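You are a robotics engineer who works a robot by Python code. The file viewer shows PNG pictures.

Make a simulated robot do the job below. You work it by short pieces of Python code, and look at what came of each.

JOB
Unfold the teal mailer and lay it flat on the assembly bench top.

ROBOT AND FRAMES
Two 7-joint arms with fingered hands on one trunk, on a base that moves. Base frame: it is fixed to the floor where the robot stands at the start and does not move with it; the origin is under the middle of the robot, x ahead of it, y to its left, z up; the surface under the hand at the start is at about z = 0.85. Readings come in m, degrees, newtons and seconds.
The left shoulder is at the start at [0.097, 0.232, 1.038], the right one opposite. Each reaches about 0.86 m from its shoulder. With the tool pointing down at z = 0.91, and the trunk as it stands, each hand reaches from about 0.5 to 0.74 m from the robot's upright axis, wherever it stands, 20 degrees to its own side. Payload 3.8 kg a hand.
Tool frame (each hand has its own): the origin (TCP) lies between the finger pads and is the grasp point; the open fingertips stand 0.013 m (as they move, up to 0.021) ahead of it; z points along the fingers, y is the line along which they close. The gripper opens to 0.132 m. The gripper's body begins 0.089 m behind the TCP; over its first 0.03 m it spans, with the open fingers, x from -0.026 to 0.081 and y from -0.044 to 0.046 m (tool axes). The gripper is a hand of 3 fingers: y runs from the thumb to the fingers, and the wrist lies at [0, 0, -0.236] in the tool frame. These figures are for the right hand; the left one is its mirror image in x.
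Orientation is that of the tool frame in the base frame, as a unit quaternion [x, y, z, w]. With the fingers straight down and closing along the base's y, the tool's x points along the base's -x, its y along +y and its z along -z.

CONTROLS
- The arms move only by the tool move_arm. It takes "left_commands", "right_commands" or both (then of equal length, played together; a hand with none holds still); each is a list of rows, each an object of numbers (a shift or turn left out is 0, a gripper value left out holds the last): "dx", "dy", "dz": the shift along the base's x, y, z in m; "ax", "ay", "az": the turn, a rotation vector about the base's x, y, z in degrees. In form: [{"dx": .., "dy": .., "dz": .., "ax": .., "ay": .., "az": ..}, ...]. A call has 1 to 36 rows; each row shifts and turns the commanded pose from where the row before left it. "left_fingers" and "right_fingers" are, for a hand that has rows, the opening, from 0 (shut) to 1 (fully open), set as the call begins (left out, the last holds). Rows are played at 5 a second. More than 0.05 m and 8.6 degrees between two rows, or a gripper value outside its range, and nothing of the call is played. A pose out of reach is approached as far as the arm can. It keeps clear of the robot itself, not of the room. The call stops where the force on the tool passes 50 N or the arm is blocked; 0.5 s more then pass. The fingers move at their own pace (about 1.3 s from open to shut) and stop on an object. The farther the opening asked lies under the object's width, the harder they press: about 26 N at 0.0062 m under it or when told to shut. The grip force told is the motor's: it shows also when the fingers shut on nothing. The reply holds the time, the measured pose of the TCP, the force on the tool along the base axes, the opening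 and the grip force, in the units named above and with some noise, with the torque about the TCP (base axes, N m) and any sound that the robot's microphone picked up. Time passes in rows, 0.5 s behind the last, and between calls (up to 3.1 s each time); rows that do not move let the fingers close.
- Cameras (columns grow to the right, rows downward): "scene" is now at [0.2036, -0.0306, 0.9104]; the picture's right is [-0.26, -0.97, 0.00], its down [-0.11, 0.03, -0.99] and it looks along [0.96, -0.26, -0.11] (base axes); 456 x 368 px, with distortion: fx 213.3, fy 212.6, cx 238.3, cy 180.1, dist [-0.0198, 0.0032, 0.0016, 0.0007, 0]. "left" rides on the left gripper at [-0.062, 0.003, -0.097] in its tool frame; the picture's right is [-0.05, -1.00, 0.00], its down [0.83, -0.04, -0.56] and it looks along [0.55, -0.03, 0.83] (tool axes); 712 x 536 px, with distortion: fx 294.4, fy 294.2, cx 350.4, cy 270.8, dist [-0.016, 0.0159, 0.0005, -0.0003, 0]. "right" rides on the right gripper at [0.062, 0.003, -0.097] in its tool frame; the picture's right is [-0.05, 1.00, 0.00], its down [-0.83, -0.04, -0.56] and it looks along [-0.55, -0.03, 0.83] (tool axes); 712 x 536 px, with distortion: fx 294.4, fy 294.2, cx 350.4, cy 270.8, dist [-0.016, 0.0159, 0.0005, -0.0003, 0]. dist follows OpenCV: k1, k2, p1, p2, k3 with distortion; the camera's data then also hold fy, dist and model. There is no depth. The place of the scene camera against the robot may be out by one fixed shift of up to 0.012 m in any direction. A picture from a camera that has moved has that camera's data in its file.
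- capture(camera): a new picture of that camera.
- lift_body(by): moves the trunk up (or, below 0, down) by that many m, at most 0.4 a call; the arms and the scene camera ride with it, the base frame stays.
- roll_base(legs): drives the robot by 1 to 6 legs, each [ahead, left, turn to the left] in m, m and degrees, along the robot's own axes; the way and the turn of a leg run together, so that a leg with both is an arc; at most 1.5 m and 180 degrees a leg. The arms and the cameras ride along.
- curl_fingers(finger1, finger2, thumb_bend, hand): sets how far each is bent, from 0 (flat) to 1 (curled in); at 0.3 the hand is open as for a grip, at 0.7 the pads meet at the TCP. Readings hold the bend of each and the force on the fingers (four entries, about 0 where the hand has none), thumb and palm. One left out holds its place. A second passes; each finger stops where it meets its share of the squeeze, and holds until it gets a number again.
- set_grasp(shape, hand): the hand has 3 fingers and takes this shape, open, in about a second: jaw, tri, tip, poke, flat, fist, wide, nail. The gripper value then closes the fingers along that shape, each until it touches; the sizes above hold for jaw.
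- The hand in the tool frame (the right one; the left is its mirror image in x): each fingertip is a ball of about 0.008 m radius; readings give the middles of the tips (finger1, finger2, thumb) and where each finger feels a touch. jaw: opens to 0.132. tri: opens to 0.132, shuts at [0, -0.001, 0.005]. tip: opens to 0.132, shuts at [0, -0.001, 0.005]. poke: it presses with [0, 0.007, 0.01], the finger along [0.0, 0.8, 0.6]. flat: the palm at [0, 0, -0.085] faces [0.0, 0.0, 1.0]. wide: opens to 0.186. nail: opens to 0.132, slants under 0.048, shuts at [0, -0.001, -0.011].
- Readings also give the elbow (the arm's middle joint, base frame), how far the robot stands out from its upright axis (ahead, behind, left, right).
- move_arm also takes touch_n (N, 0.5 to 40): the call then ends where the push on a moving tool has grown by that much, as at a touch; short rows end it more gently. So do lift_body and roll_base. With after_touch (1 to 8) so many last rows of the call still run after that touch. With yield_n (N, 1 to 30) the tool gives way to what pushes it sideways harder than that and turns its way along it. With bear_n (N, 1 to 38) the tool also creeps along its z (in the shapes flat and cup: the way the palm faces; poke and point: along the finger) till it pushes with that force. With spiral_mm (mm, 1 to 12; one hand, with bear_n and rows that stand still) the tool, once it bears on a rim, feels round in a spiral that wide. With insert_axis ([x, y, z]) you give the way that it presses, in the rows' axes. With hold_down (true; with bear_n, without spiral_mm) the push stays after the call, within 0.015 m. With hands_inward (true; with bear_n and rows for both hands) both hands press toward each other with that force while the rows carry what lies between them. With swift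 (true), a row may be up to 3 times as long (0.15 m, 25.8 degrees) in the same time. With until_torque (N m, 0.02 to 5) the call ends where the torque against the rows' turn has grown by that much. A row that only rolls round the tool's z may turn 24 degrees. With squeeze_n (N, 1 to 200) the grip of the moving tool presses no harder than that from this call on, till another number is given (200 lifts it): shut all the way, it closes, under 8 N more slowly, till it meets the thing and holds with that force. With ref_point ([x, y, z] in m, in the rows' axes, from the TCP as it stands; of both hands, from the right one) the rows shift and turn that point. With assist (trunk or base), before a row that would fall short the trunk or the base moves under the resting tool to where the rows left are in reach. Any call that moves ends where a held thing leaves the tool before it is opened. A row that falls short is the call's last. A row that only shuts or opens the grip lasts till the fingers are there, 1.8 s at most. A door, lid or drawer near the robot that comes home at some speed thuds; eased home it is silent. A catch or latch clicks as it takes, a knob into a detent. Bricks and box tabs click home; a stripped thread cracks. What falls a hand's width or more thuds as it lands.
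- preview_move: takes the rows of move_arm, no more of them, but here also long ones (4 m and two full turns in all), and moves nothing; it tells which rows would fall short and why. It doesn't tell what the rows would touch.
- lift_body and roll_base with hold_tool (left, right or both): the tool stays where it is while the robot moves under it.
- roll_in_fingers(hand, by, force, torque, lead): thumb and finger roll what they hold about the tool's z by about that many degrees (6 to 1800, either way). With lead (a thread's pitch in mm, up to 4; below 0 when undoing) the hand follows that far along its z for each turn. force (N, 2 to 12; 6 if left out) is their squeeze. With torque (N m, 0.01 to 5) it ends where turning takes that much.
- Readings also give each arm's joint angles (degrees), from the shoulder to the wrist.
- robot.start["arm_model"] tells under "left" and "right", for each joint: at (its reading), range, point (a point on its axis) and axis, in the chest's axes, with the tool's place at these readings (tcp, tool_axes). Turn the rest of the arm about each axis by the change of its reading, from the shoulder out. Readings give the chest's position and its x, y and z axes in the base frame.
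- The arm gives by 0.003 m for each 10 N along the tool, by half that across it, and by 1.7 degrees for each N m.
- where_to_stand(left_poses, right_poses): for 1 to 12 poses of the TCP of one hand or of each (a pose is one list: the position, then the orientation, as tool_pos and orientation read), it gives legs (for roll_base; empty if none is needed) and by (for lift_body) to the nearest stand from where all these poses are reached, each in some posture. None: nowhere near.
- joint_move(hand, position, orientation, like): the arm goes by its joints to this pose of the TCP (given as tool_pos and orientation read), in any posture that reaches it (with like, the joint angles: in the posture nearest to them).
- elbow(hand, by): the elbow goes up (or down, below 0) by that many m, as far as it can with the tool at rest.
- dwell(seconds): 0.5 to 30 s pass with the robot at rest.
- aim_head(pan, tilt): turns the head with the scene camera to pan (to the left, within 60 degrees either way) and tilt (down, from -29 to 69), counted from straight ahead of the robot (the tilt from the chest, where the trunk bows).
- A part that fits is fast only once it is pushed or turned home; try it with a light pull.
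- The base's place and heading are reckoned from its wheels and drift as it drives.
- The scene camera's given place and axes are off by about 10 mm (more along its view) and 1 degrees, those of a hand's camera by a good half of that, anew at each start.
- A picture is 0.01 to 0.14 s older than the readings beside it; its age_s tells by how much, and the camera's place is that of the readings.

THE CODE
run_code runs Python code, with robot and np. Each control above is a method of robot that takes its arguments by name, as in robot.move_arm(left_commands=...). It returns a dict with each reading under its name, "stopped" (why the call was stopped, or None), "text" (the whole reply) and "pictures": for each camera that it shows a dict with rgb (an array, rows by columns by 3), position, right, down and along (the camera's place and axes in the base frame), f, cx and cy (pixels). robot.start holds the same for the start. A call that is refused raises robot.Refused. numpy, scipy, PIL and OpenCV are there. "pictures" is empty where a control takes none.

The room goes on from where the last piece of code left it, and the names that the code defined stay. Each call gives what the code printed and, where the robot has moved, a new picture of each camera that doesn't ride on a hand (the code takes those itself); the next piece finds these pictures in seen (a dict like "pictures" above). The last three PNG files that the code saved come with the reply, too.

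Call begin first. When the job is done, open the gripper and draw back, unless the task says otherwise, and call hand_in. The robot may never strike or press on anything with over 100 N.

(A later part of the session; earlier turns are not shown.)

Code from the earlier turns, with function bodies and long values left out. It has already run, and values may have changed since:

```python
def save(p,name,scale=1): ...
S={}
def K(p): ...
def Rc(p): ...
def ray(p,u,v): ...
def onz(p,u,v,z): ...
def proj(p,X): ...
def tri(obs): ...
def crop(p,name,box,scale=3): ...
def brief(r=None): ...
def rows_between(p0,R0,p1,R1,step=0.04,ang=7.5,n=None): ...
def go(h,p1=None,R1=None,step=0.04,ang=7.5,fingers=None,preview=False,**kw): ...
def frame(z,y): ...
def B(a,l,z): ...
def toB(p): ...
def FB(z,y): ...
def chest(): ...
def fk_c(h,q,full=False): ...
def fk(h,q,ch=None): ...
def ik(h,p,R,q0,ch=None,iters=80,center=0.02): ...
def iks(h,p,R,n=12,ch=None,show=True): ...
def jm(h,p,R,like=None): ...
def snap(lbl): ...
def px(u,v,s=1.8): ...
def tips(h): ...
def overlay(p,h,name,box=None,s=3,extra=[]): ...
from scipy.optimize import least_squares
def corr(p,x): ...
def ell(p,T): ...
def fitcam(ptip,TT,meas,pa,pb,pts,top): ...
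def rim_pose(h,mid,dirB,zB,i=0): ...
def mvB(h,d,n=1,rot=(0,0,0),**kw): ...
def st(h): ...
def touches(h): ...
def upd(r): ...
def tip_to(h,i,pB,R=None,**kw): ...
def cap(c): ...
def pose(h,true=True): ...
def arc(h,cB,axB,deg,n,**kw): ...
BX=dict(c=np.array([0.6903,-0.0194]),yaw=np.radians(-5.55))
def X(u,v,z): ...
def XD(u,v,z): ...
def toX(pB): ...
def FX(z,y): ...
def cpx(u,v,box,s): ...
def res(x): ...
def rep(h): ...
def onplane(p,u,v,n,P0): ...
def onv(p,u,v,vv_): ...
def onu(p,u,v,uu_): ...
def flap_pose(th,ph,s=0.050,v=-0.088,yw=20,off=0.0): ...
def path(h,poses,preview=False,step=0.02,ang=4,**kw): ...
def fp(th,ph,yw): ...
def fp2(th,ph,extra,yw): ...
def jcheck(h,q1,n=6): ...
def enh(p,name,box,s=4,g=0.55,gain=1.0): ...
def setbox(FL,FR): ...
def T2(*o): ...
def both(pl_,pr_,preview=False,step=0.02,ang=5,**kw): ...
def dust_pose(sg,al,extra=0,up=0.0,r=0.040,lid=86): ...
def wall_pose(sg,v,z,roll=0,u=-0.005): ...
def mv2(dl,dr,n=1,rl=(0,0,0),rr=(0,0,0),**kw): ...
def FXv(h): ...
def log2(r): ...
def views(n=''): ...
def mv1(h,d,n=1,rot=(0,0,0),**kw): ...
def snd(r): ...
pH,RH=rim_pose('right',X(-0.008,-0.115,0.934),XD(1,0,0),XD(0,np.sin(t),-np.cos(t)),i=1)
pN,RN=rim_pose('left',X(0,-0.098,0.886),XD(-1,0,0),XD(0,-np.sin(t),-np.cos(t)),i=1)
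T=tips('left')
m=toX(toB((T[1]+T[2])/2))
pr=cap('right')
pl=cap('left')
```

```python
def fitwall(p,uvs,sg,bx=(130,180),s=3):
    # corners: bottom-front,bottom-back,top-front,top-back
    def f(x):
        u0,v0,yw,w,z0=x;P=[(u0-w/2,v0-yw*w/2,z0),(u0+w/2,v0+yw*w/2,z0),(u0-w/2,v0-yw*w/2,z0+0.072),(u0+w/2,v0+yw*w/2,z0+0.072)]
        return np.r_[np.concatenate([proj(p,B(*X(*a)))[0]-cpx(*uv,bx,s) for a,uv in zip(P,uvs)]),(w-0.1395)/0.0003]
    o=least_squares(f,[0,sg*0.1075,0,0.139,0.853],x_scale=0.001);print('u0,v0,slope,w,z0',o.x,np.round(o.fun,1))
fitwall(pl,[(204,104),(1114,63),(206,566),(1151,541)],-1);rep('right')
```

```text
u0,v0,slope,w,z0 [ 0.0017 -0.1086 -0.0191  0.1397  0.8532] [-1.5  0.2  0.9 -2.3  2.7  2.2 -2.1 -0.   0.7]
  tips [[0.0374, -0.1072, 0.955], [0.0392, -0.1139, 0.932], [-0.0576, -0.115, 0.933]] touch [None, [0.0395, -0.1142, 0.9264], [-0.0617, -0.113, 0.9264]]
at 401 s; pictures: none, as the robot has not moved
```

```python
for k in range(5):
    r=mv1('left',[0,-0.002,0],2);print(FXv('left'),FXv('right'),S['left_finger forces']);rep('left')
    if FXv('left')[1]>11:break
pl=cap('left');enh(pl,'b.png',(130,180,580,400),3,0.6,1.8);rep('right')
```

```text
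[-2.5  6.4  0.8] [ 0.4 -1.3 15.3] [0.0, 6.4, 0.0, 0.1, 9.3, 0.1]
  tips [[-0.0634, -0.0817, 0.8672], [-0.0649, -0.0942, 0.8871], [0.0666, -0.0959, 0.8893]] touch [None, [-0.0757, -0.0763, 0.8983], [0.0756, -0.0935, 0.8857]]
[-2.2  8.2  1.4] [-0.2 -2.1 16. ] [0.8, 7.5, 0.0, 0.0, 10.7, 0.0]
  tips [[-0.0624, -0.0822, 0.8676], [-0.0644, -0.0968, 0.8872], [0.0673, -0.0989, 0.8891]] touch [[-0.073, -0.0661, 0.8796], [-0.0759, -0.0793, 0.8976], [0.0788, -0.0816, 0.8994]]
[-0.1  7.1  0.9] [-0.1 -1.7 15.6] [1.4, 7.4, 0.0, 0.1, 9.7, 0.0]
  tips [[-0.0619, -0.0848, 0.8673], [-0.0649, -0.0988, 0.8865], [0.0677, -0.1012, 0.8885]] touch [[-0.0731, -0.0674, 0.879], [-0.0746, -0.0806, 0.8982], [0.0781, -0.0991, 0.8849]]
[-2.1  8.2 -0.4] [ 0.5 -2.6 15.7] [1.1, 7.7, 0.1, 0.0, 11.4, 0.0]
  tips [[-0.0622, -0.0855, 0.8672], [-0.0652, -0.0995, 0.8865], [0.0676, -0.1012, 0.8881]] touch [[-0.0732, -0.0689, 0.8793], [-0.0749, -0.0823, 0.8991], [0.0774, -0.1006, 0.884]]
[-2.   7.5  1.3] [ 0.6 -1.7 15.4] [2.1, 8.2, 0.0, 0.0, 11.3, 0.0]
  tips [[-0.0624, -0.0892, 0.867], [-0.0653, -0.1032, 0.8862], [0.0674, -0.1049, 0.8878]] touch [[-0.0726, -0.0716, 0.8793], [-0.0748, -0.0846, 0.8974], [0.0774, -0.1035, 0.8845]]
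  tips [[0.0377, -0.1075, 0.9564], [0.0402, -0.1146, 0.933], [-0.0564, -0.1146, 0.9348]] touch [None, [0.0404, -0.1162, 0.9279], [-0.061, -0.1134, 0.9271]]
at 406 s; pictures: scene, b.png
```

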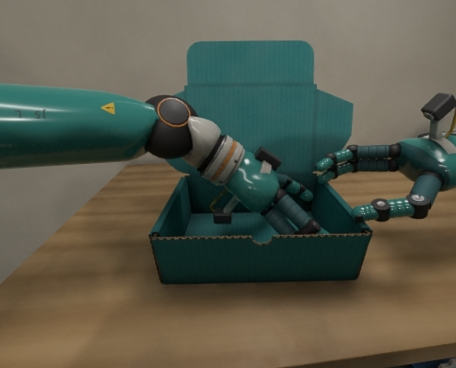

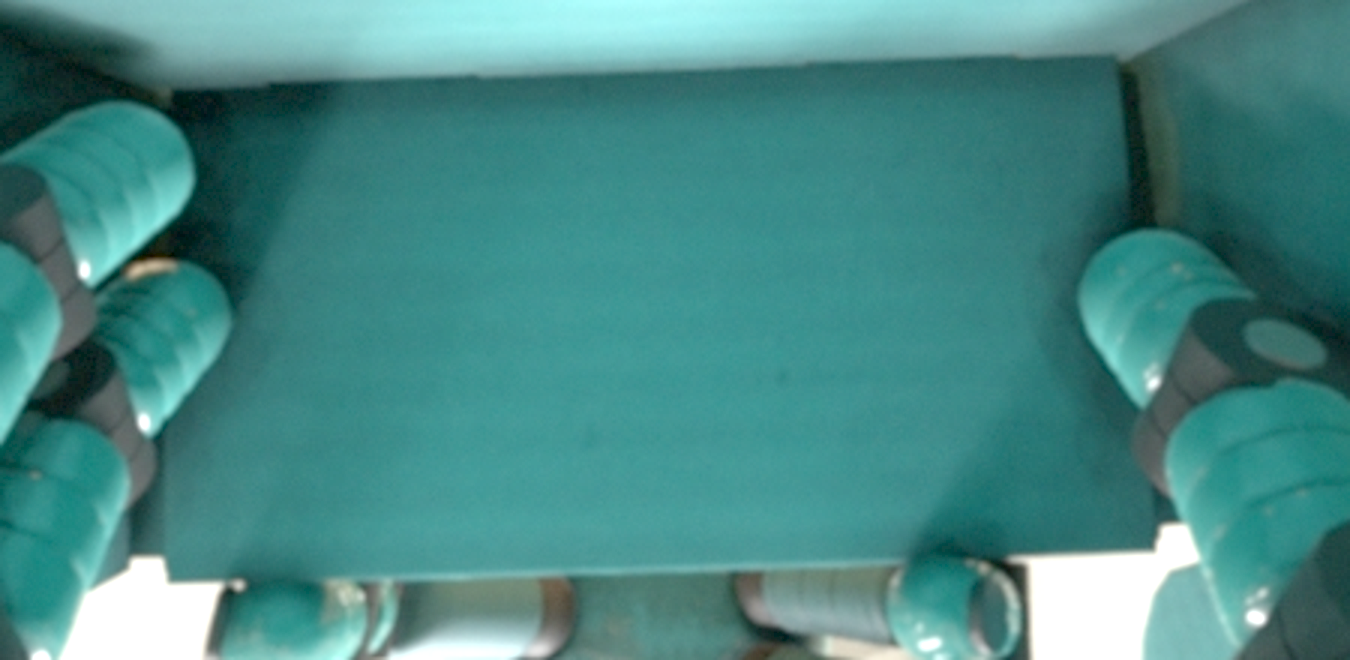

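```python
fitwall(pl,[(174,92),(1115,56),(168,582),(1155,551)],-1);st('right')
pr=cap('right');overlay(pr,'right','a.png',None,1.8)
```

```text
u0,v0,slope,w,z0 [ 0.0019 -0.113  -0.0425  0.1396  0.8529] [-2.8  0.6  1.7 -1.7  3.5  1.5 -2.3 -0.3  0.4]
right stop None B [ 0.6836 -0.1742  0.9386] F [ 0.5 -2.3 15.4] ff [0.0, 2.8, 0.0, 0.1, 11.9, 0.0] w 0.0797 {}
at 406 s; pictures: a.png
```

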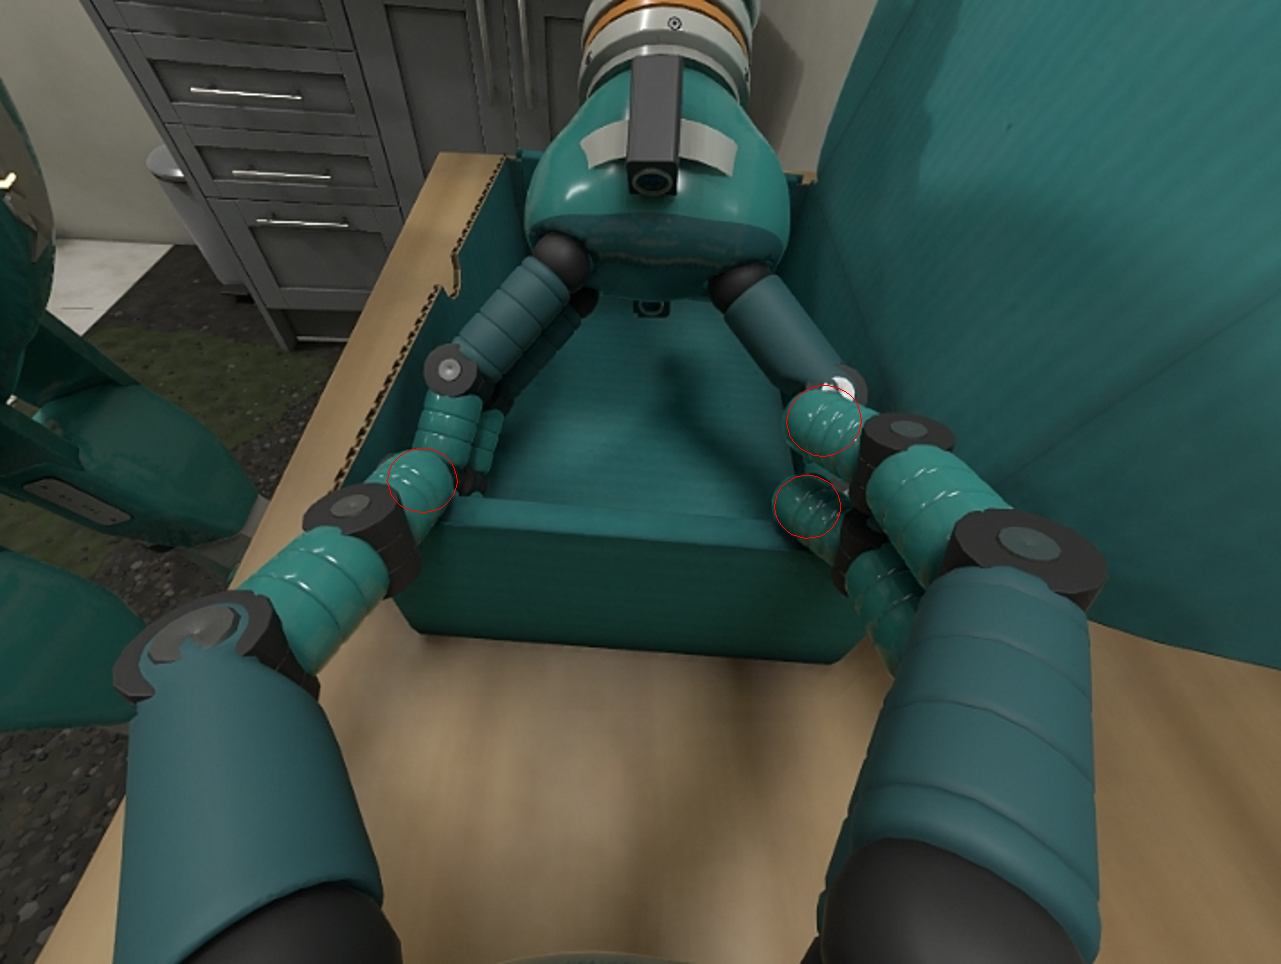

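```python
upd(robot.move_arm(left_commands=[{}]*3,left_fingers=0.83))
mv1('left',[0,0.006,0],3);upd(robot.move_arm(left_commands=[{}]*3,left_fingers=0.80));st('left')
arc('right',X(-0.04,-0.115,0.927),XD(0,1,0),1.5,2);mv1('right',[0,0,-0.002],2);st('right');rep('right')
pl=cap('left');enh(pl,'b.png',(130,180,580,400),3,0.6,1.8);rep('left')
```

```text
left stop stopped in row 3 (left hand): the held thing left the tool; the commanded pose is now the measured one B [ 0.6939 -0.1535  0.8848] F [-0.3  0.3 -2.2] ff [0.0, 13.7, 0.1, 0.0, 0.9, 0.0] w 0.1073 {}
right stop None B [ 0.6851 -0.1746  0.9397] F [0.5 0.6 4.2] ff [0.0, 3.7, 0.1, 0.1, 0.0, 0.1] w 0.0802 {}
right stop None B [ 0.6841 -0.1741  0.9387] F [-1.  -1.2  6.3] ff [0.1, 5.9, 0.0, 0.0, 0.9, 0.0] w 0.0801 {}
  tips [[0.0406, -0.1067, 0.956], [0.0435, -0.1137, 0.9324], [-0.0548, -0.1149, 0.9356]] touch [None, [0.0426, -0.1155, 0.9273], [-0.0536, -0.1142, 0.9274]]
  tips [[-0.0585, -0.0889, 0.8672], [-0.0618, -0.1013, 0.887], [0.0634, -0.1032, 0.8874]] touch [None, [-0.0672, -0.1089, 0.884], [0.0676, -0.1132, 0.8873]]
at 413 s; pictures: scene, b.png
```

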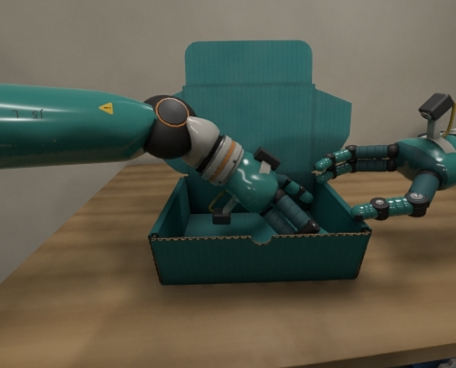

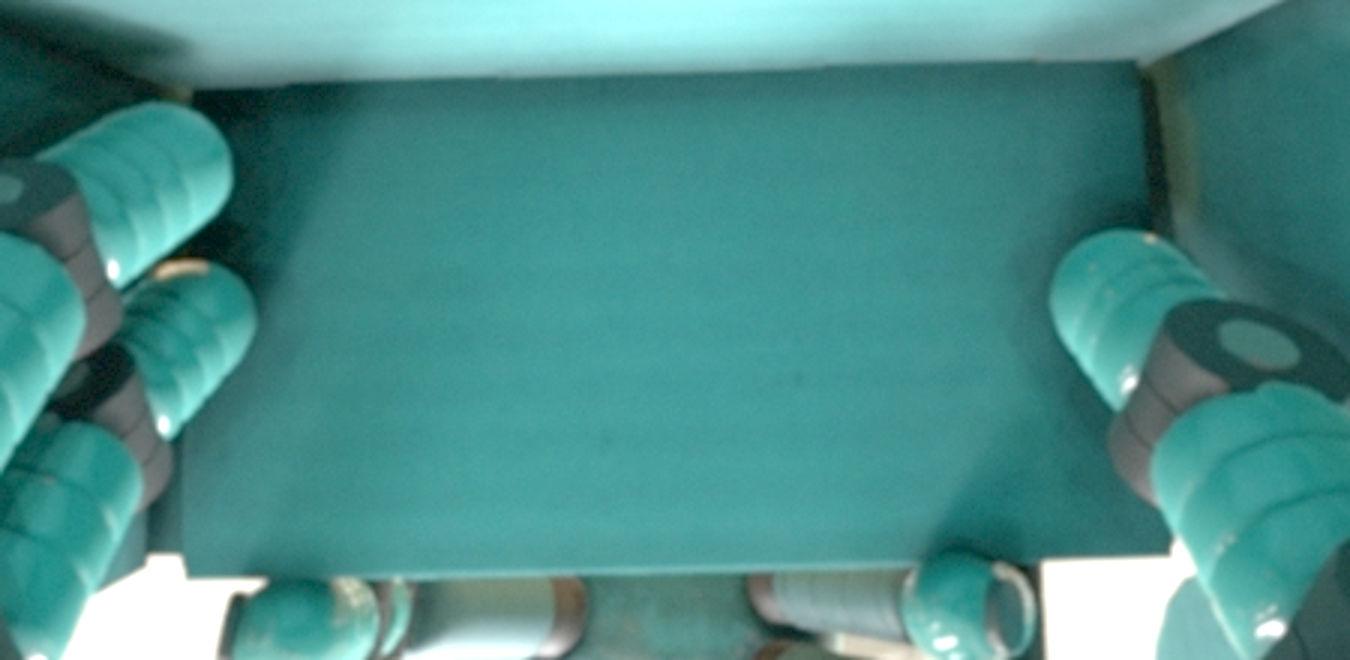

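```python
upd(robot.move_arm(left_commands=[{}]*4,left_fingers=0.86,squeeze_n=10));st('left');rep('left')
mv1('left',[0,0.006,0],3);st('left');rep('left')
arc('right',X(0.04,-0.115,0.927),XD(0,1,0),-0.4,1);mv1('right',[0,0,-0.007],4);st('right');rep('right')
pl=cap('left');enh(pl,'b.png',(130,180,580,400),3,0.6,1.8)
```

```text
left stop None B [ 0.6929 -0.1538  0.8852] F [ 1.3 -1.2  1.4] ff [3.1, 9.0, 0.1, 0.0, 0.0, 0.0] w 0.1117 {}
  tips [[-0.0583, -0.0893, 0.8674], [-0.0611, -0.1027, 0.8866], [0.0689, -0.1033, 0.8877]] touch [[-0.0698, -0.0709, 0.8786], [-0.0648, -0.1095, 0.8832], None]
left stop None B [ 0.6935 -0.1489  0.8862] F [ 3.9 -1.9  0.2] ff [3.5, 0.3, 0.1, 0.1, 0.0, 0.1] w 0.1129 {}
  tips [[-0.0603, -0.0833, 0.8683], [-0.0631, -0.0982, 0.8873], [0.069, -0.0975, 0.8893]] touch [[-0.0714, -0.0657, 0.8804], None, None]
right stop None B [ 0.6852 -0.1739  0.9401] F [-1.8 -0.2  9.3] ff [0.0, 5.9, 0.1, 0.1, 2.8, 0.0] w 0.0797 {}
right stop None B [ 0.6846 -0.1727  0.9395] F [-2.7  0.  22.4] ff [0.0, 12.0, 0.0, 0.0, 9.8, 0.1] w 0.0795 {}
  tips [[0.0394, -0.1064, 0.9542], [0.0416, -0.1133, 0.9309], [-0.056, -0.1148, 0.9335]] touch [None, [0.0427, -0.1161, 0.9261], [-0.0585, -0.1133, 0.9265]]
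at 417 s; pictures: scene, b.png
```

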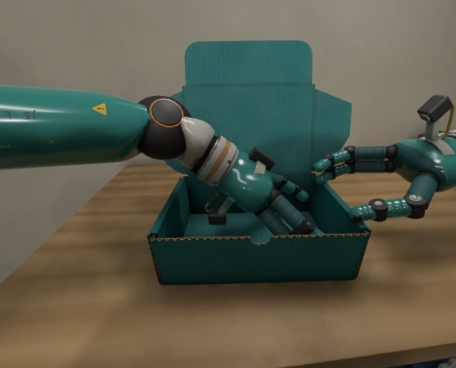

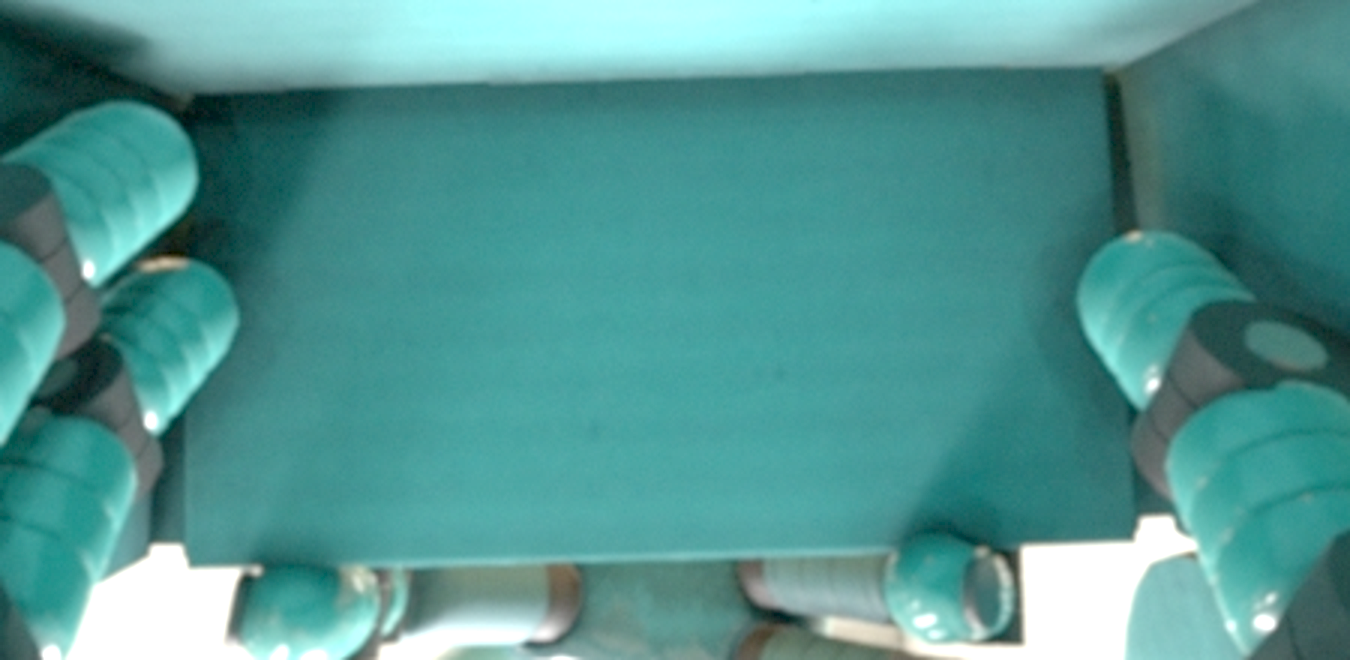

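```python
def fitwall(p,uvs,sg,bx=(130,180),s=3,upd_=False):
    def f(x):
        u0,v0,yw,w,z0=x;P=[(u0-w/2,v0-yw*w/2,z0),(u0+w/2,v0+yw*w/2,z0),(u0-w/2,v0-yw*w/2,z0+0.072),(u0+w/2,v0+yw*w/2,z0+0.072)]
        return np.r_[np.concatenate([proj(p,B(*X(*a)))[0]-cpx(*uv,bx,s) for a,uv in zip(P,uvs)]),(w-0.1395)/0.0003]
    o=least_squares(f,[0,sg*0.1075,0,0.139,0.853],x_scale=0.001);print('u0,v0,slope,w,z0',o.x,np.round(o.fun,1))
    if upd_:
        m=X(o.x[0],o.x[1],0);BX['yaw']+=np.arctan(o.x[2]);BX['c']=(m+XD(0,-sg*0.1075,0))[:2];print(BX['c'],np.degrees(BX['yaw']))
fitwall(pl,[(190,96),(1103,67),(189,567),(1135,541)],-1,upd_=True);rep('left')
t=np.radians(55)
pN,RN=rim_pose('left',X(0.0005,-0.094,0.887),XD(-1,0,0),XD(0,-np.sin(t),-np.cos(t)),i=1)
go('left',pN,RN,ang=1.5);rep('left');st('left')
for k in range(6):
    r=mv1('left',[0,-0.002,0],2);print(FXv('left'),FXv('right'),S['left_finger forces']);rep('left')
    if FXv('left')[1]>6:break
```

```text
u0,v0,slope,w,z0 [ 0.0034 -0.111  -0.0407  0.1397  0.8537] [-1.5  0.2  0.9 -1.9  2.4  1.8 -1.8 -0.1  0.6]
[ 0.7005 -0.0616] -3.8328825856679622
  tips [[-0.0646, -0.0821, 0.8682], [-0.0665, -0.0971, 0.8865], [0.0652, -0.0908, 0.8889]] touch [[-0.0763, -0.0652, 0.8799], [-0.0781, -0.0784, 0.8995], None]
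left stop None pos [ 0.6332 -0.3193  0.8838] err [-0.0017  0.0003 -0.0014] aerr 0.2 F [1.3, -0.1, -0.4] w 0.1141 0.1
  tips [[-0.0659, -0.0799, 0.8666], [-0.0666, -0.0933, 0.8861], [0.0636, -0.0947, 0.8857]] touch [[-0.0766, -0.0623, 0.8795], [-0.0773, -0.0752, 0.899], [0.0747, -0.0776, 0.8964]]
left stop None B [ 0.6946 -0.1481  0.8846] F [ 1.3  0.2 -0.4] ff [1.7, 1.1, 0.1, 0.1, 0.9, 0.0] w 0.1141 {}
[-1.   0.6 -0.9] [-1.2 -0.5 20.2] [0.0, 0.8, 0.0, 0.0, 2.5, 0.1]
  tips [[-0.0661, -0.0801, 0.8675], [-0.0669, -0.0935, 0.8871], [0.0633, -0.0954, 0.8866]] touch [None, [-0.0791, -0.0757, 0.8992], [0.0752, -0.0785, 0.8968]]
[-3.8  1.5  0.2] [-0.6 -1.4 19.7] [0.1, 0.1, 0.0, 0.1, 3.6, 0.0]
  tips [[-0.0648, -0.0814, 0.8686], [-0.0671, -0.0964, 0.8871], [0.0644, -0.0978, 0.8871]] touch [None, None, [0.0752, -0.0801, 0.8975]]
[-3.9  2.2  0.9] [-0.2 -0.4 19.7] [0.1, 0.0, 0.0, 0.0, 4.7, 0.0]
  tips [[-0.065, -0.0827, 0.8687], [-0.0674, -0.0977, 0.8872], [0.0642, -0.0989, 0.8871]] touch [None, None, [0.0743, -0.0819, 0.8974]]
[-4.5  3.3  0.5] [-0.5 -1.1 19.5] [0.0, 0.0, 0.0, 0.0, 6.4, 0.0]
  tips [[-0.0643, -0.0841, 0.8687], [-0.0666, -0.0991, 0.8872], [0.0647, -0.0999, 0.8875]] touch [None, None, [0.0756, -0.0821, 0.8988]]
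[-4.4  3.3  0.7] [-0.1 -0.6 19.8] [0.1, 0.0, 0.0, 0.1, 5.2, 0.1]
  tips [[-0.0643, -0.0848, 0.8684], [-0.0666, -0.0998, 0.8869], [0.0653, -0.1003, 0.8865]] touch [None, None, [0.076, -0.0843, 0.897]]
[-3.4  4.8  0.3] [-0.5 -1.1 20. ] [0.2, 0.3, 0.0, 0.0, 7.2, 0.0]
  tips [[-0.0642, -0.0861, 0.8679], [-0.0667, -0.0998, 0.8863], [0.0646, -0.101, 0.8865]] touch [[-0.0757, -0.0689, 0.879], [-0.0662, -0.1079, 0.8872], [0.075, -0.0842, 0.8966]]
at 425 s; pictures: scene
```

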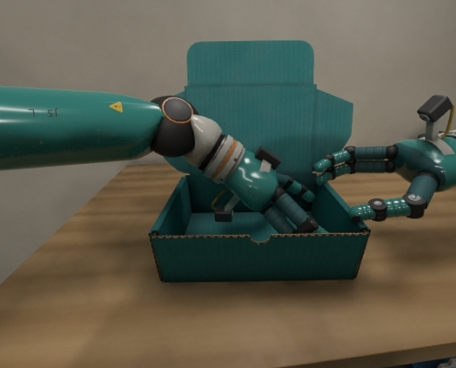

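```python
upd(robot.move_arm(left_commands=[{}]*3,left_fingers=0.89));st('left');rep('left')
r=mv1('left',[0,-0.002,0],2);print(FXv('left'),FXv('right'),S['left_finger forces']);rep('left')
r=mv1('left',[0,-0.0015,0],2);print(FXv('left'),FXv('right'),S['left_finger forces']);rep('left')
r=upd(robot.move_arm(left_commands=[{}]*5,left_fingers=0.76,squeeze_n=22));st('left');rep('left');print(S['left_grip_force'],FXv('left'),FXv('right'))
pl=cap('left');enh(pl,'b.png',(130,180,580,400),3,0.6,1.8)
```

```text
left stop None B [ 0.694  -0.1543  0.8854] F [-1.4  1.6  1.1] ff [1.7, 2.9, 0.0, 0.0, 7.0, 0.0] w 0.117 {}
  tips [[-0.0651, -0.0864, 0.8667], [-0.066, -0.1008, 0.8868], [0.0657, -0.1018, 0.8863]] touch [[-0.075, -0.0691, 0.8801], [-0.0773, -0.0818, 0.8996], [0.0725, -0.1027, 0.884]]
[-4.8 10.3  3.9] [ 0.2 -2.2 19.6] [2.8, 5.4, 0.0, 0.1, 14.9, 0.0]
  tips [[-0.0646, -0.0864, 0.8682], [-0.067, -0.1007, 0.8876], [0.0663, -0.1029, 0.8871]] touch [[-0.0748, -0.0693, 0.8796], [-0.0766, -0.0828, 0.899], [0.0725, -0.1036, 0.8835]]
[-4.3 10.4  2.2] [ 0.4 -2.7 19.6] [4.9, 7.0, 0.0, 0.0, 18.0, 0.0]
  tips [[-0.0643, -0.0875, 0.8684], [-0.0673, -0.1017, 0.888], [0.0671, -0.1038, 0.8878]] touch [[-0.0731, -0.0705, 0.8801], [-0.0767, -0.0836, 0.8991], [0.0776, -0.0867, 0.8987]]
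left stop None B [ 0.6973 -0.1587  0.885 ] F [0.9 6.4 0.8] ff [0.0, 6.5, 0.0, 0.1, 10.5, 0.0] w 0.0989 {}
  tips [[-0.0448, -0.0907, 0.8679], [-0.0652, -0.1006, 0.8882], [0.0623, -0.1037, 0.8857]] touch [None, [-0.0676, -0.107, 0.8849], [0.0659, -0.1125, 0.8863]]
4.2 [-0.9  7.7  1.1] [-0.  -2.  19.4]
at 431 s; pictures: scene, b.png
```

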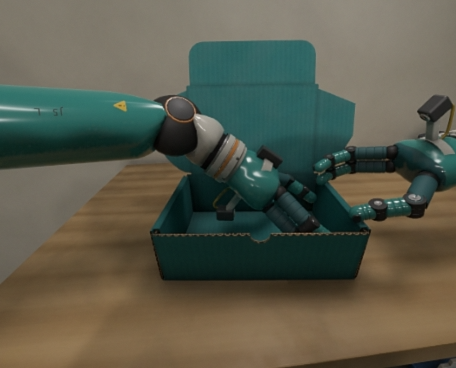

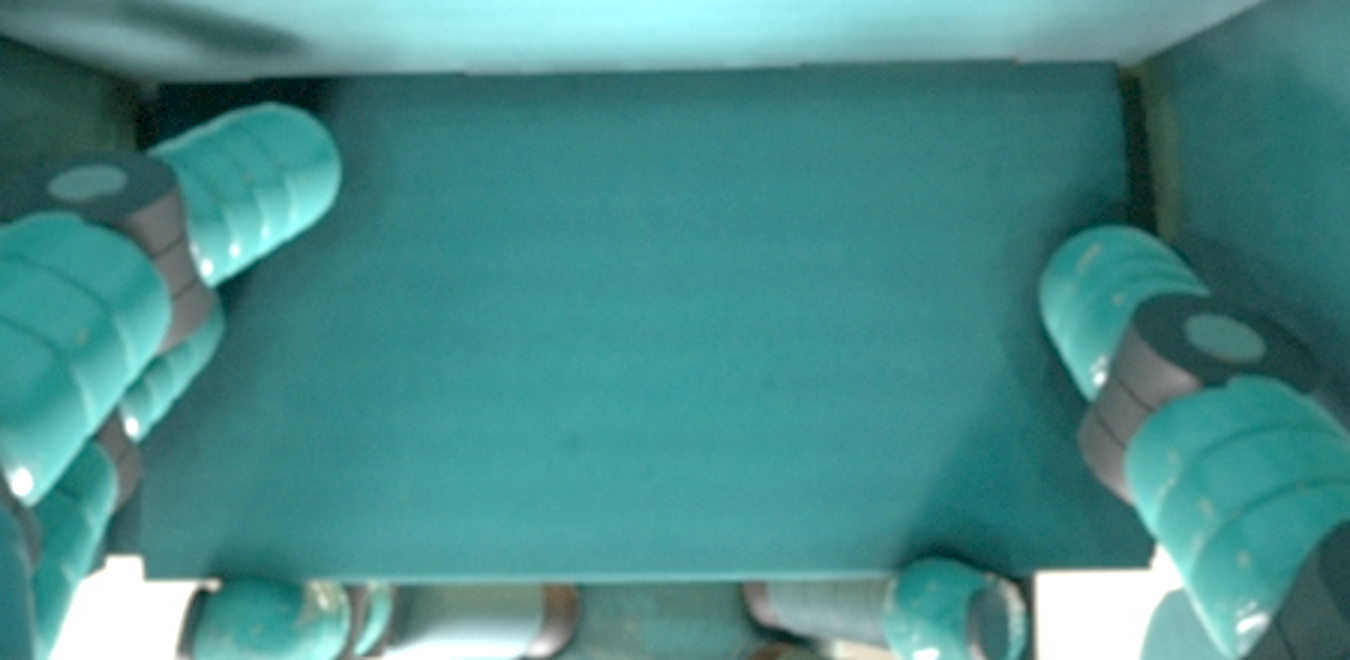

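```python
r=upd(robot.move_arm(left_commands=[{}]*5,left_fingers=0.66,squeeze_n=18));st('left');rep('left');print(S['left_grip_force'],FXv('left'),FXv('right'))
pl=cap('left');enh(pl,'b.png',(130,180,580,400),3,0.6,1.8)
```

```text
left stop None B [ 0.6976 -0.1586  0.8852] F [1.8 7.5 0.9] ff [0.0, 11.1, 0.1, 0.1, 15.3, 0.0] w 0.0972 {}
  tips [[-0.0385, -0.0921, 0.8684], [-0.065, -0.1035, 0.8876], [0.062, -0.1044, 0.8871]] touch [None, [-0.0684, -0.1088, 0.8841], [0.0665, -0.1124, 0.8874]]
17.9 [0.8 7.  0.6] [-0.6 -1.9 19.8]
at 433 s; pictures: scene, b.png
```

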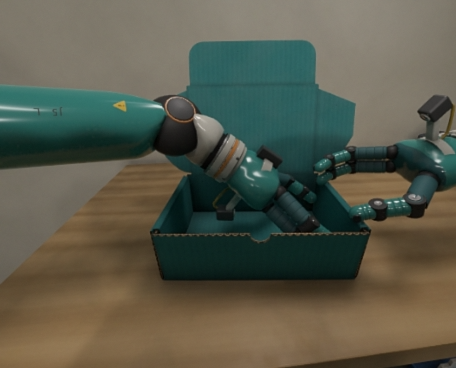

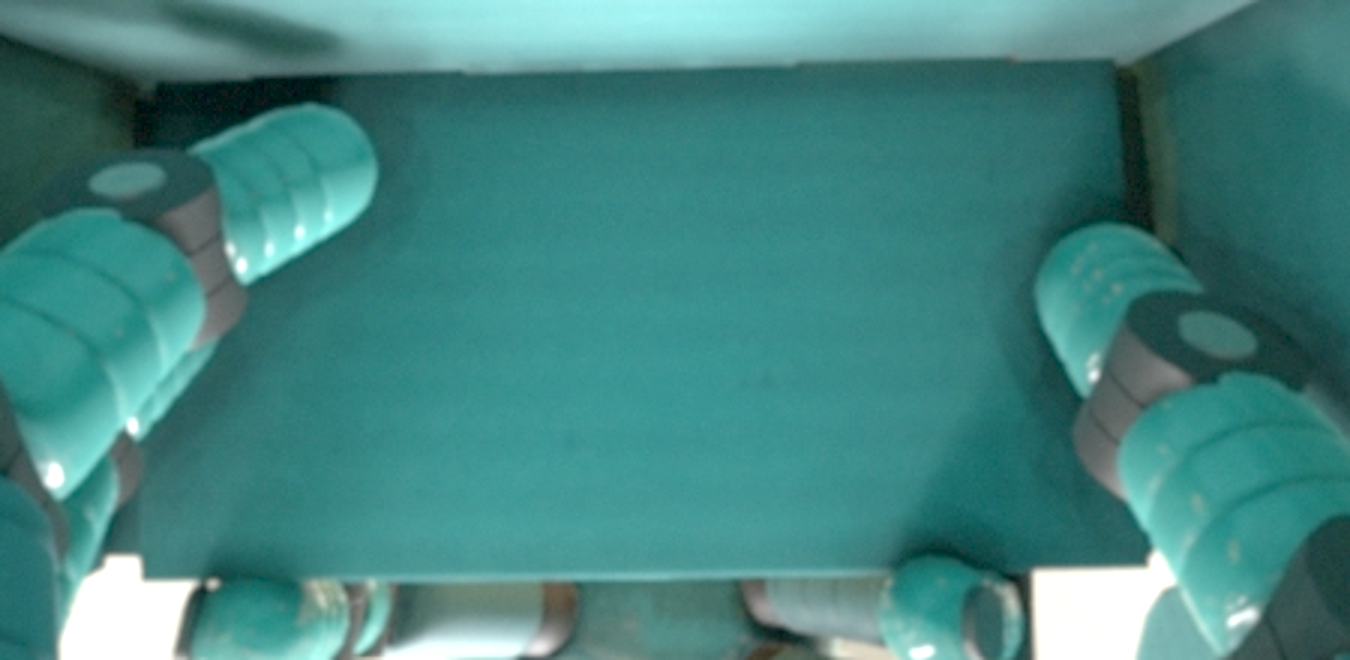

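```python
for k in range(10):
    r=mv1('left',[0,0.002,0.0002],2);print(FXv('left'),FXv('right'),S['left_finger forces'],S['stopped'],snd(r));rep('left')
    if S['stopped'] or S['left_finger forces'][1]<2:break
pl=cap('left');enh(pl,'b.png',(130,180,580,400),3,0.6,1.8);pr=cap('right');save(pr,'a.png',1.5)
```

```text
[ 3.5  4.1 -0.1] [-0.3 -1.5 20.1] [0.1, 10.4, 0.0, 0.0, 15.8, 0.1] None []
  tips [[-0.0387, -0.092, 0.8684], [-0.0654, -0.102, 0.8878], [0.0631, -0.1039, 0.8869]] touch [None, [-0.0686, -0.1085, 0.8847], [0.0662, -0.1134, 0.8877]]
[ 5.5 -0.6 -0. ] [-1.7 -0.4 19.9] [0.1, 9.9, 0.0, 0.0, 17.7, 0.0] None []
  tips [[-0.0382, -0.0926, 0.8692], [-0.0649, -0.1025, 0.8886], [0.0637, -0.1048, 0.8874]] touch [None, [-0.0678, -0.1097, 0.8843], [0.0677, -0.1155, 0.8877]]
[ 3.9 -0.4  0.2] [-0.6 -0.4 20.2] [0.0, 10.1, 0.0, 0.0, 17.4, 0.0] None []
  tips [[-0.0386, -0.0906, 0.8675], [-0.0653, -0.1006, 0.8869], [0.0632, -0.1028, 0.8856]] touch [None, [-0.0682, -0.1078, 0.8835], [0.0676, -0.1131, 0.885]]
[ 4.7 -5.  -0.3] [-0.5  1.  19.8] [0.0, 9.8, 0.1, 0.0, 16.4, 0.0] None []
  tips [[-0.039, -0.0898, 0.8684], [-0.0657, -0.0996, 0.8878], [0.0628, -0.1022, 0.8864]] touch [None, [-0.0685, -0.1068, 0.8845], [0.0686, -0.1122, 0.8857]]
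[ 5.5 -7.3  0.2] [-1.1  1.6 19.6] [0.0, 9.7, 0.0, 0.1, 16.4, 0.0] None []
  tips [[-0.0398, -0.0879, 0.8688], [-0.0645, -0.0983, 0.8878], [0.0621, -0.1003, 0.8866]] touch [None, [-0.0704, -0.1062, 0.8849], [0.0679, -0.1103, 0.8866]]
[ 5.5 -8.1  0.2] [-1.6  2.1 19.7] [0.0, 9.4, 0.0, 0.0, 15.7, 0.0] None []
  tips [[-0.0402, -0.0871, 0.8687], [-0.0649, -0.0975, 0.8878], [0.0619, -0.1005, 0.8868]] touch [None, [-0.0706, -0.1063, 0.8867], [0.0683, -0.1101, 0.8862]]
[ 5.5 -8.1  0.2] [-1.6  2.1 19.7] [0.0, 0.0, 0.0, 0.1, 0.0, 0.0] stopped in row 3 (left hand): the held thing left the tool; the commanded pose is now the measured one []
  tips [[-0.0339, -0.0816, 0.8737], [-0.0374, -0.0954, 0.8918], [0.0318, -0.0925, 0.8884]] touch []
at 440 s; pictures: scene, b.png, a.png
```

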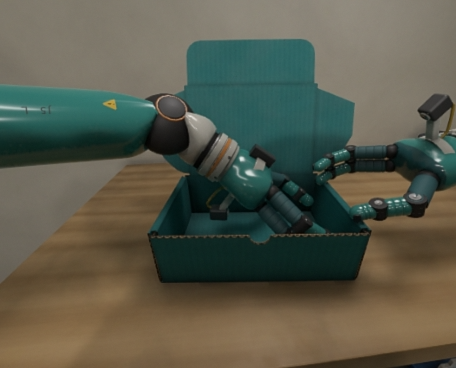

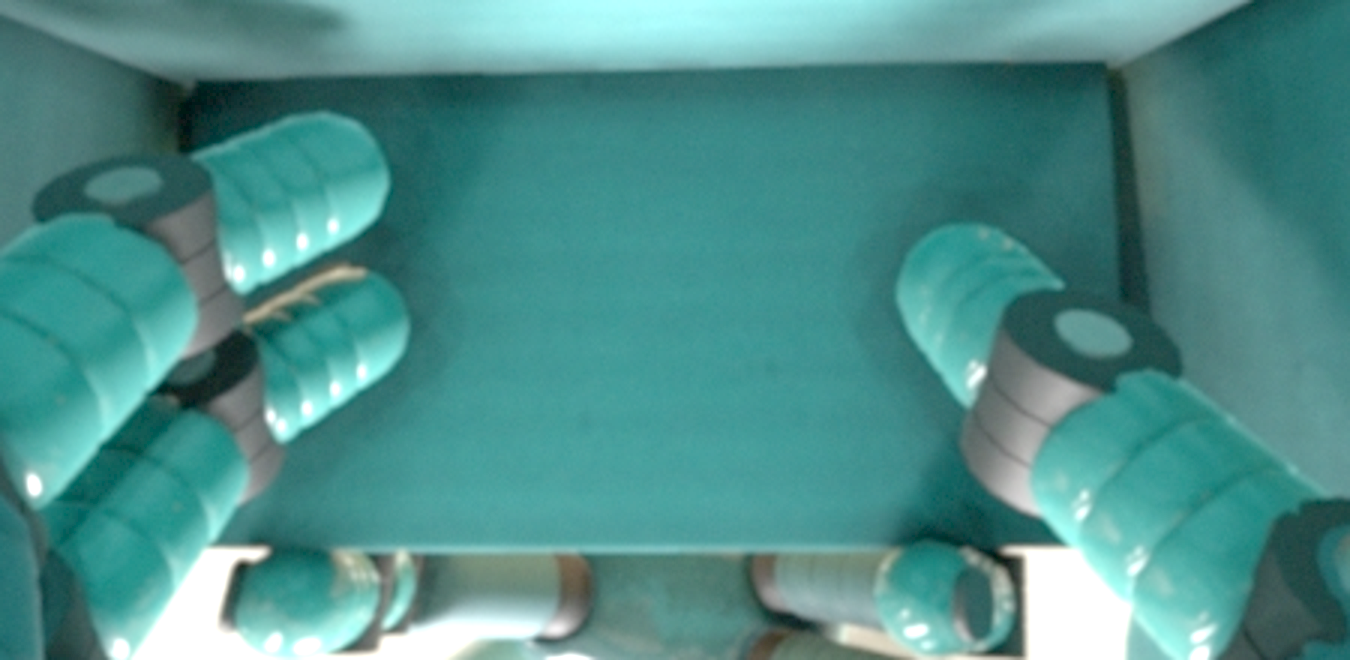

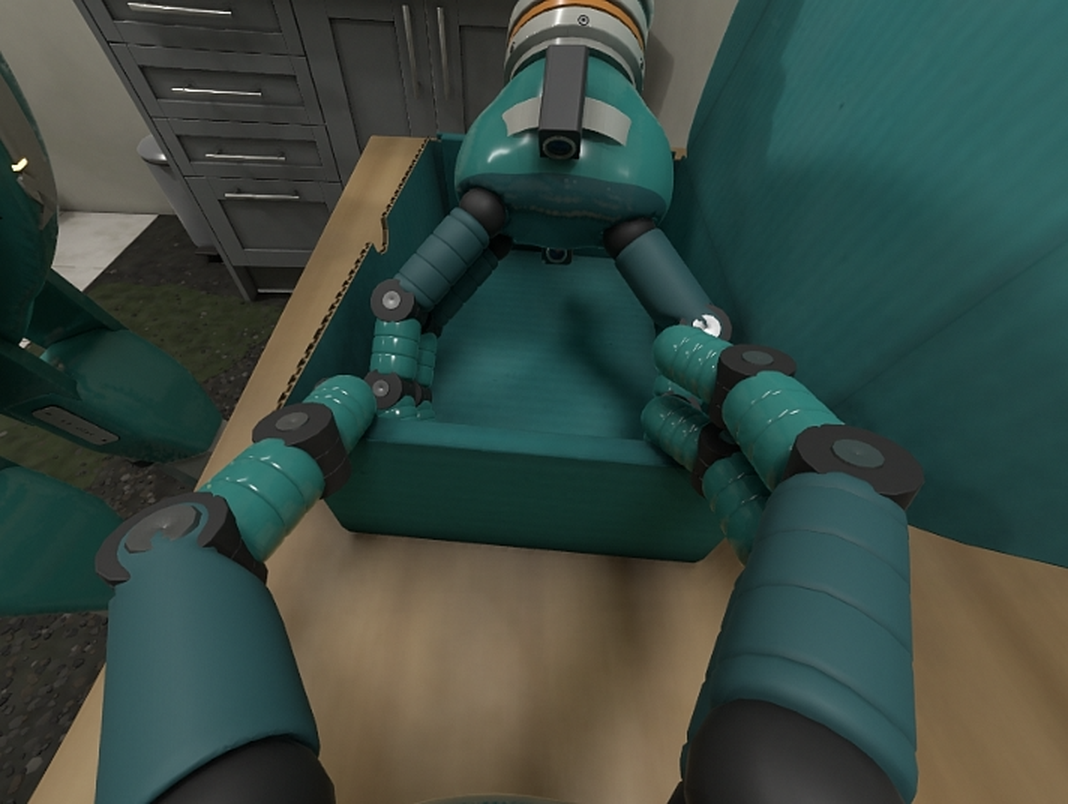

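```python
st('right')
upd(robot.move_arm(left_commands=[{}]*4,left_fingers=0.8));mv1('left',[0,0.003,-0.002],2)
pl=cap('left');enh(pl,'b.png',(170,175,530,240),4.5,0.6,1.8);enh(pl,'a.png',(130,180,580,400),3,0.6,1.8);rep('left')
```

```text
right stop stopped in row 3 (left hand): the held thing left the tool; the commanded pose is now the measured one B [ 0.6855 -0.1719  0.9394] F [-0.3  0.4  3.8] ff [0.0, 2.2, 0.1, 0.1, 1.7, 0.0] w 0.0793 {}
  tips [[-0.0582, -0.0773, 0.8656], [-0.0603, -0.0913, 0.8841], [0.0621, -0.0928, 0.8821]] touch []
at 443 s; pictures: scene, b.png, a.png
```

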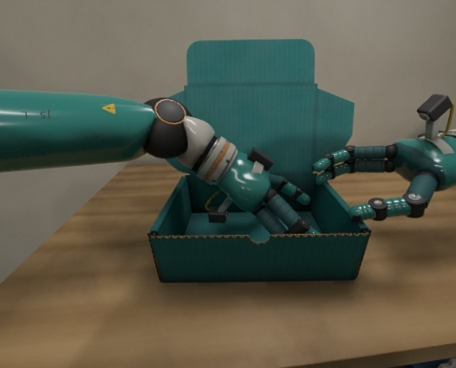

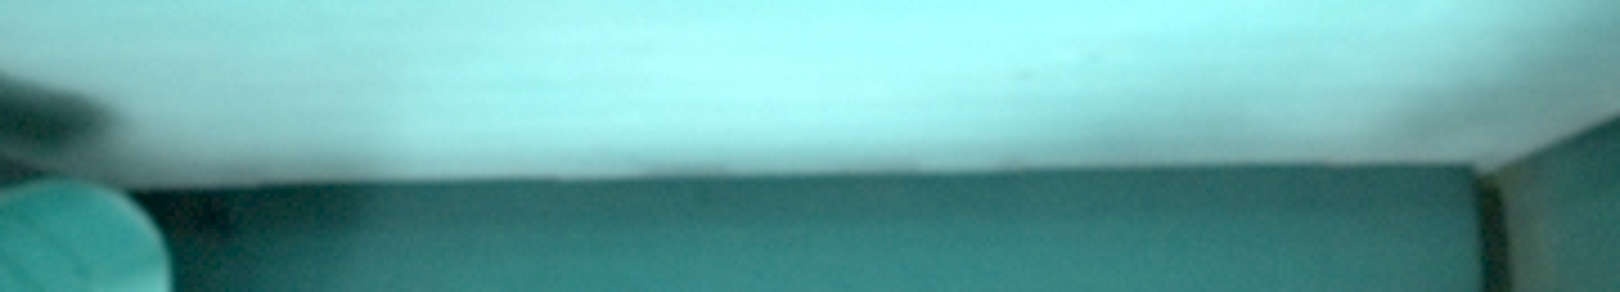

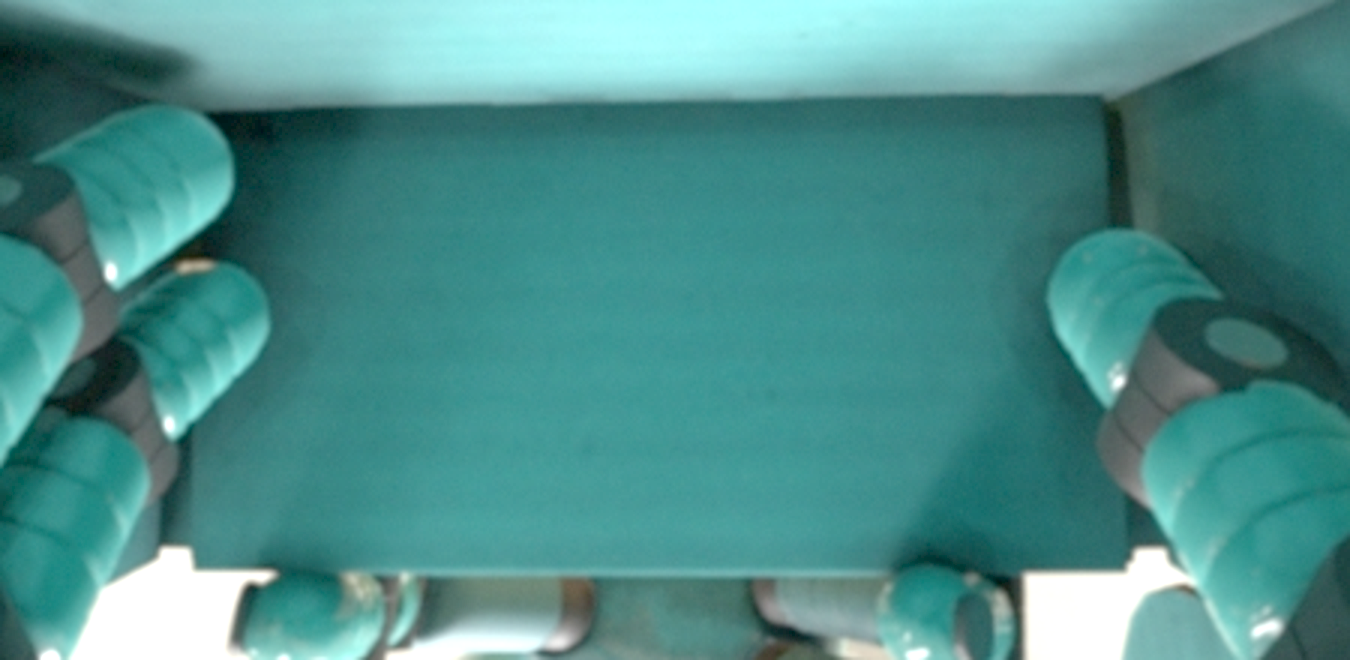

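```python
fitwall(pl,[(205,112),(1102,96),(195,570),(1129,571)],-1,upd_=True)
mv1('right',[0,-0.02,0.03],3);mv1('right',[-0.02,-0.06,0.05],3)
pt,Rt=wall_pose(-1,0.19,1.02,roll=0,u=-0.02);q,e,m=ik('right',pt,Rt,[113,56,-115,101,-72,58,145]);jcheck('right',q);jm('right',pt,Rt,like=q)
upd(robot.move_arm(left_commands=[{}]*3,right_commands=[{}]*3,left_fingers=0.75,right_fingers=0.25))
t=np.radians(52)
pF,RF=rim_pose('left',X(0.0,-0.048,0.868),XD(-1,0,0),XD(0,-np.sin(t),-np.cos(t)),i=0)
go('left',pF+[0,0,0.003],RF,step=0.01,ang=2,touch_n=4);rep('left')
mv1('left',[0,0,-0.008],4);st('left');mv1('left',[0,0,-0.004],4);st('left');rep('left')
```

```text
u0,v0,slope,w,z0 [-0.0005 -0.108  -0.0217  0.1397  0.8522] [-1.7  0.6  1.6 -2.3  2.6  2.  -2.4 -0.3  0.6]
[ 0.7023 -0.0623] -5.073483392087672
  0.0 tcp [-0.027 -0.191  1.018] wrist [-0.01  -0.416  1.086]
  0.2 tcp [-0.06  -0.168  1.01 ] wrist [ 0.004 -0.368  1.119]
  0.4 tcp [-0.078 -0.163  1.001] wrist [ 0.01  -0.32   1.154]
  0.6 tcp [-0.077 -0.17   0.996] wrist [ 0.008 -0.274  1.19 ]
  0.8 tcp [-0.056 -0.181  1.002] wrist [-0.002 -0.231  1.226]
  1.0 tcp [-0.02  -0.19   1.025] wrist [-0.02  -0.19   1.261]
right jm stop None posB [ 0.6651 -0.2521  1.0257] err [-0.0011 -0.0021  0.0007] aerr 0.2 J [109.6, 75.9, -95.2, 108.5, -72.1, 79.2, 146.5]
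left stop None pos [ 0.6477 -0.2829  0.8814] err [0.0007 0.0004 0.0022] aerr 0.2 F [0.7, 0.6, -0.9] w 0.0997 0.1
  tips [[-0.0572, -0.0473, 0.873], [-0.0551, -0.0636, 0.891], [0.0582, -0.0475, 0.8734]] touch []
left stop None B [ 0.697  -0.1102  0.8723] F [-0.7  0.1 -0.3] ff [0.0, 0.0, 0.0, 0.0, 0.0, 0.0] w 0.0997 {}
left stop None B [ 0.6972 -0.1102  0.8697] F [ 0.4 -1.2  1.2] ff [0.1, 0.0, 0.0, 0.0, 1.6, 0.0] w 0.0997 {}
  tips [[-0.0582, -0.0478, 0.8609], [-0.0562, -0.0639, 0.879], [0.0572, -0.0465, 0.8625]] touch [None, None, [0.0644, -0.0504, 0.8524]]
at 454 s; pictures: scene
```

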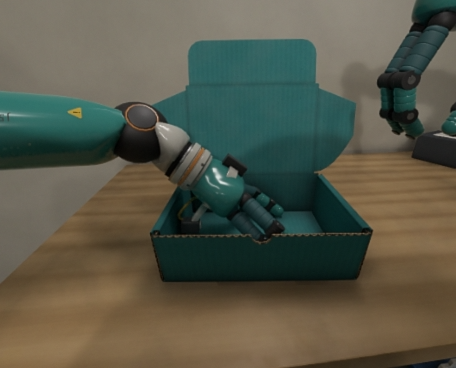

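```python
mv1('left',[0,0,-0.005],4);st('left');rep('left')
go('right',*wall_pose(-1,0.114,0.98,roll=0,u=0.0),step=0.025)
go('right',*wall_pose(-1,0.113,0.945,roll=8,u=0.0),step=0.012)
pr=cap('right');overlay(pr,'right','a.png',None,1.5)
pl=cap('left');enh(pl,'b.png',(180,170,540,380),3.5,0.6,1.6);rep('right')
```

```text
left stop None B [ 0.6976 -0.1102  0.8694] F [-0.8  2.3 11.6] ff [3.4, 0.0, 0.1, 0.0, 7.9, 0.0] w 0.0994 {}
  tips [[-0.0584, -0.0481, 0.8606], [-0.0547, -0.0638, 0.8784], [0.0586, -0.046, 0.8626]] touch [[-0.0623, -0.0536, 0.8522], None, [0.0642, -0.0494, 0.8527]]
right stop None pos [ 0.6252 -0.3434  0.9842] err [ 0.0003  0.0023 -0.0008] aerr 0.2 F [0.2, -0.3, 0.9] w 0.0332 0.0
right stop None pos [ 0.6248 -0.3456  0.9506] err [-0.0007 -0.0014  0.0007] aerr 0.1 F [0.1, -0.4, -0.4] w 0.0332 0.1
  tips [[-0.0121, -0.0903, 0.9422], [0.0117, -0.0915, 0.9424], [0.0004, -0.1405, 0.9512]] touch []
at 458 s; pictures: scene, a.png, b.png
```

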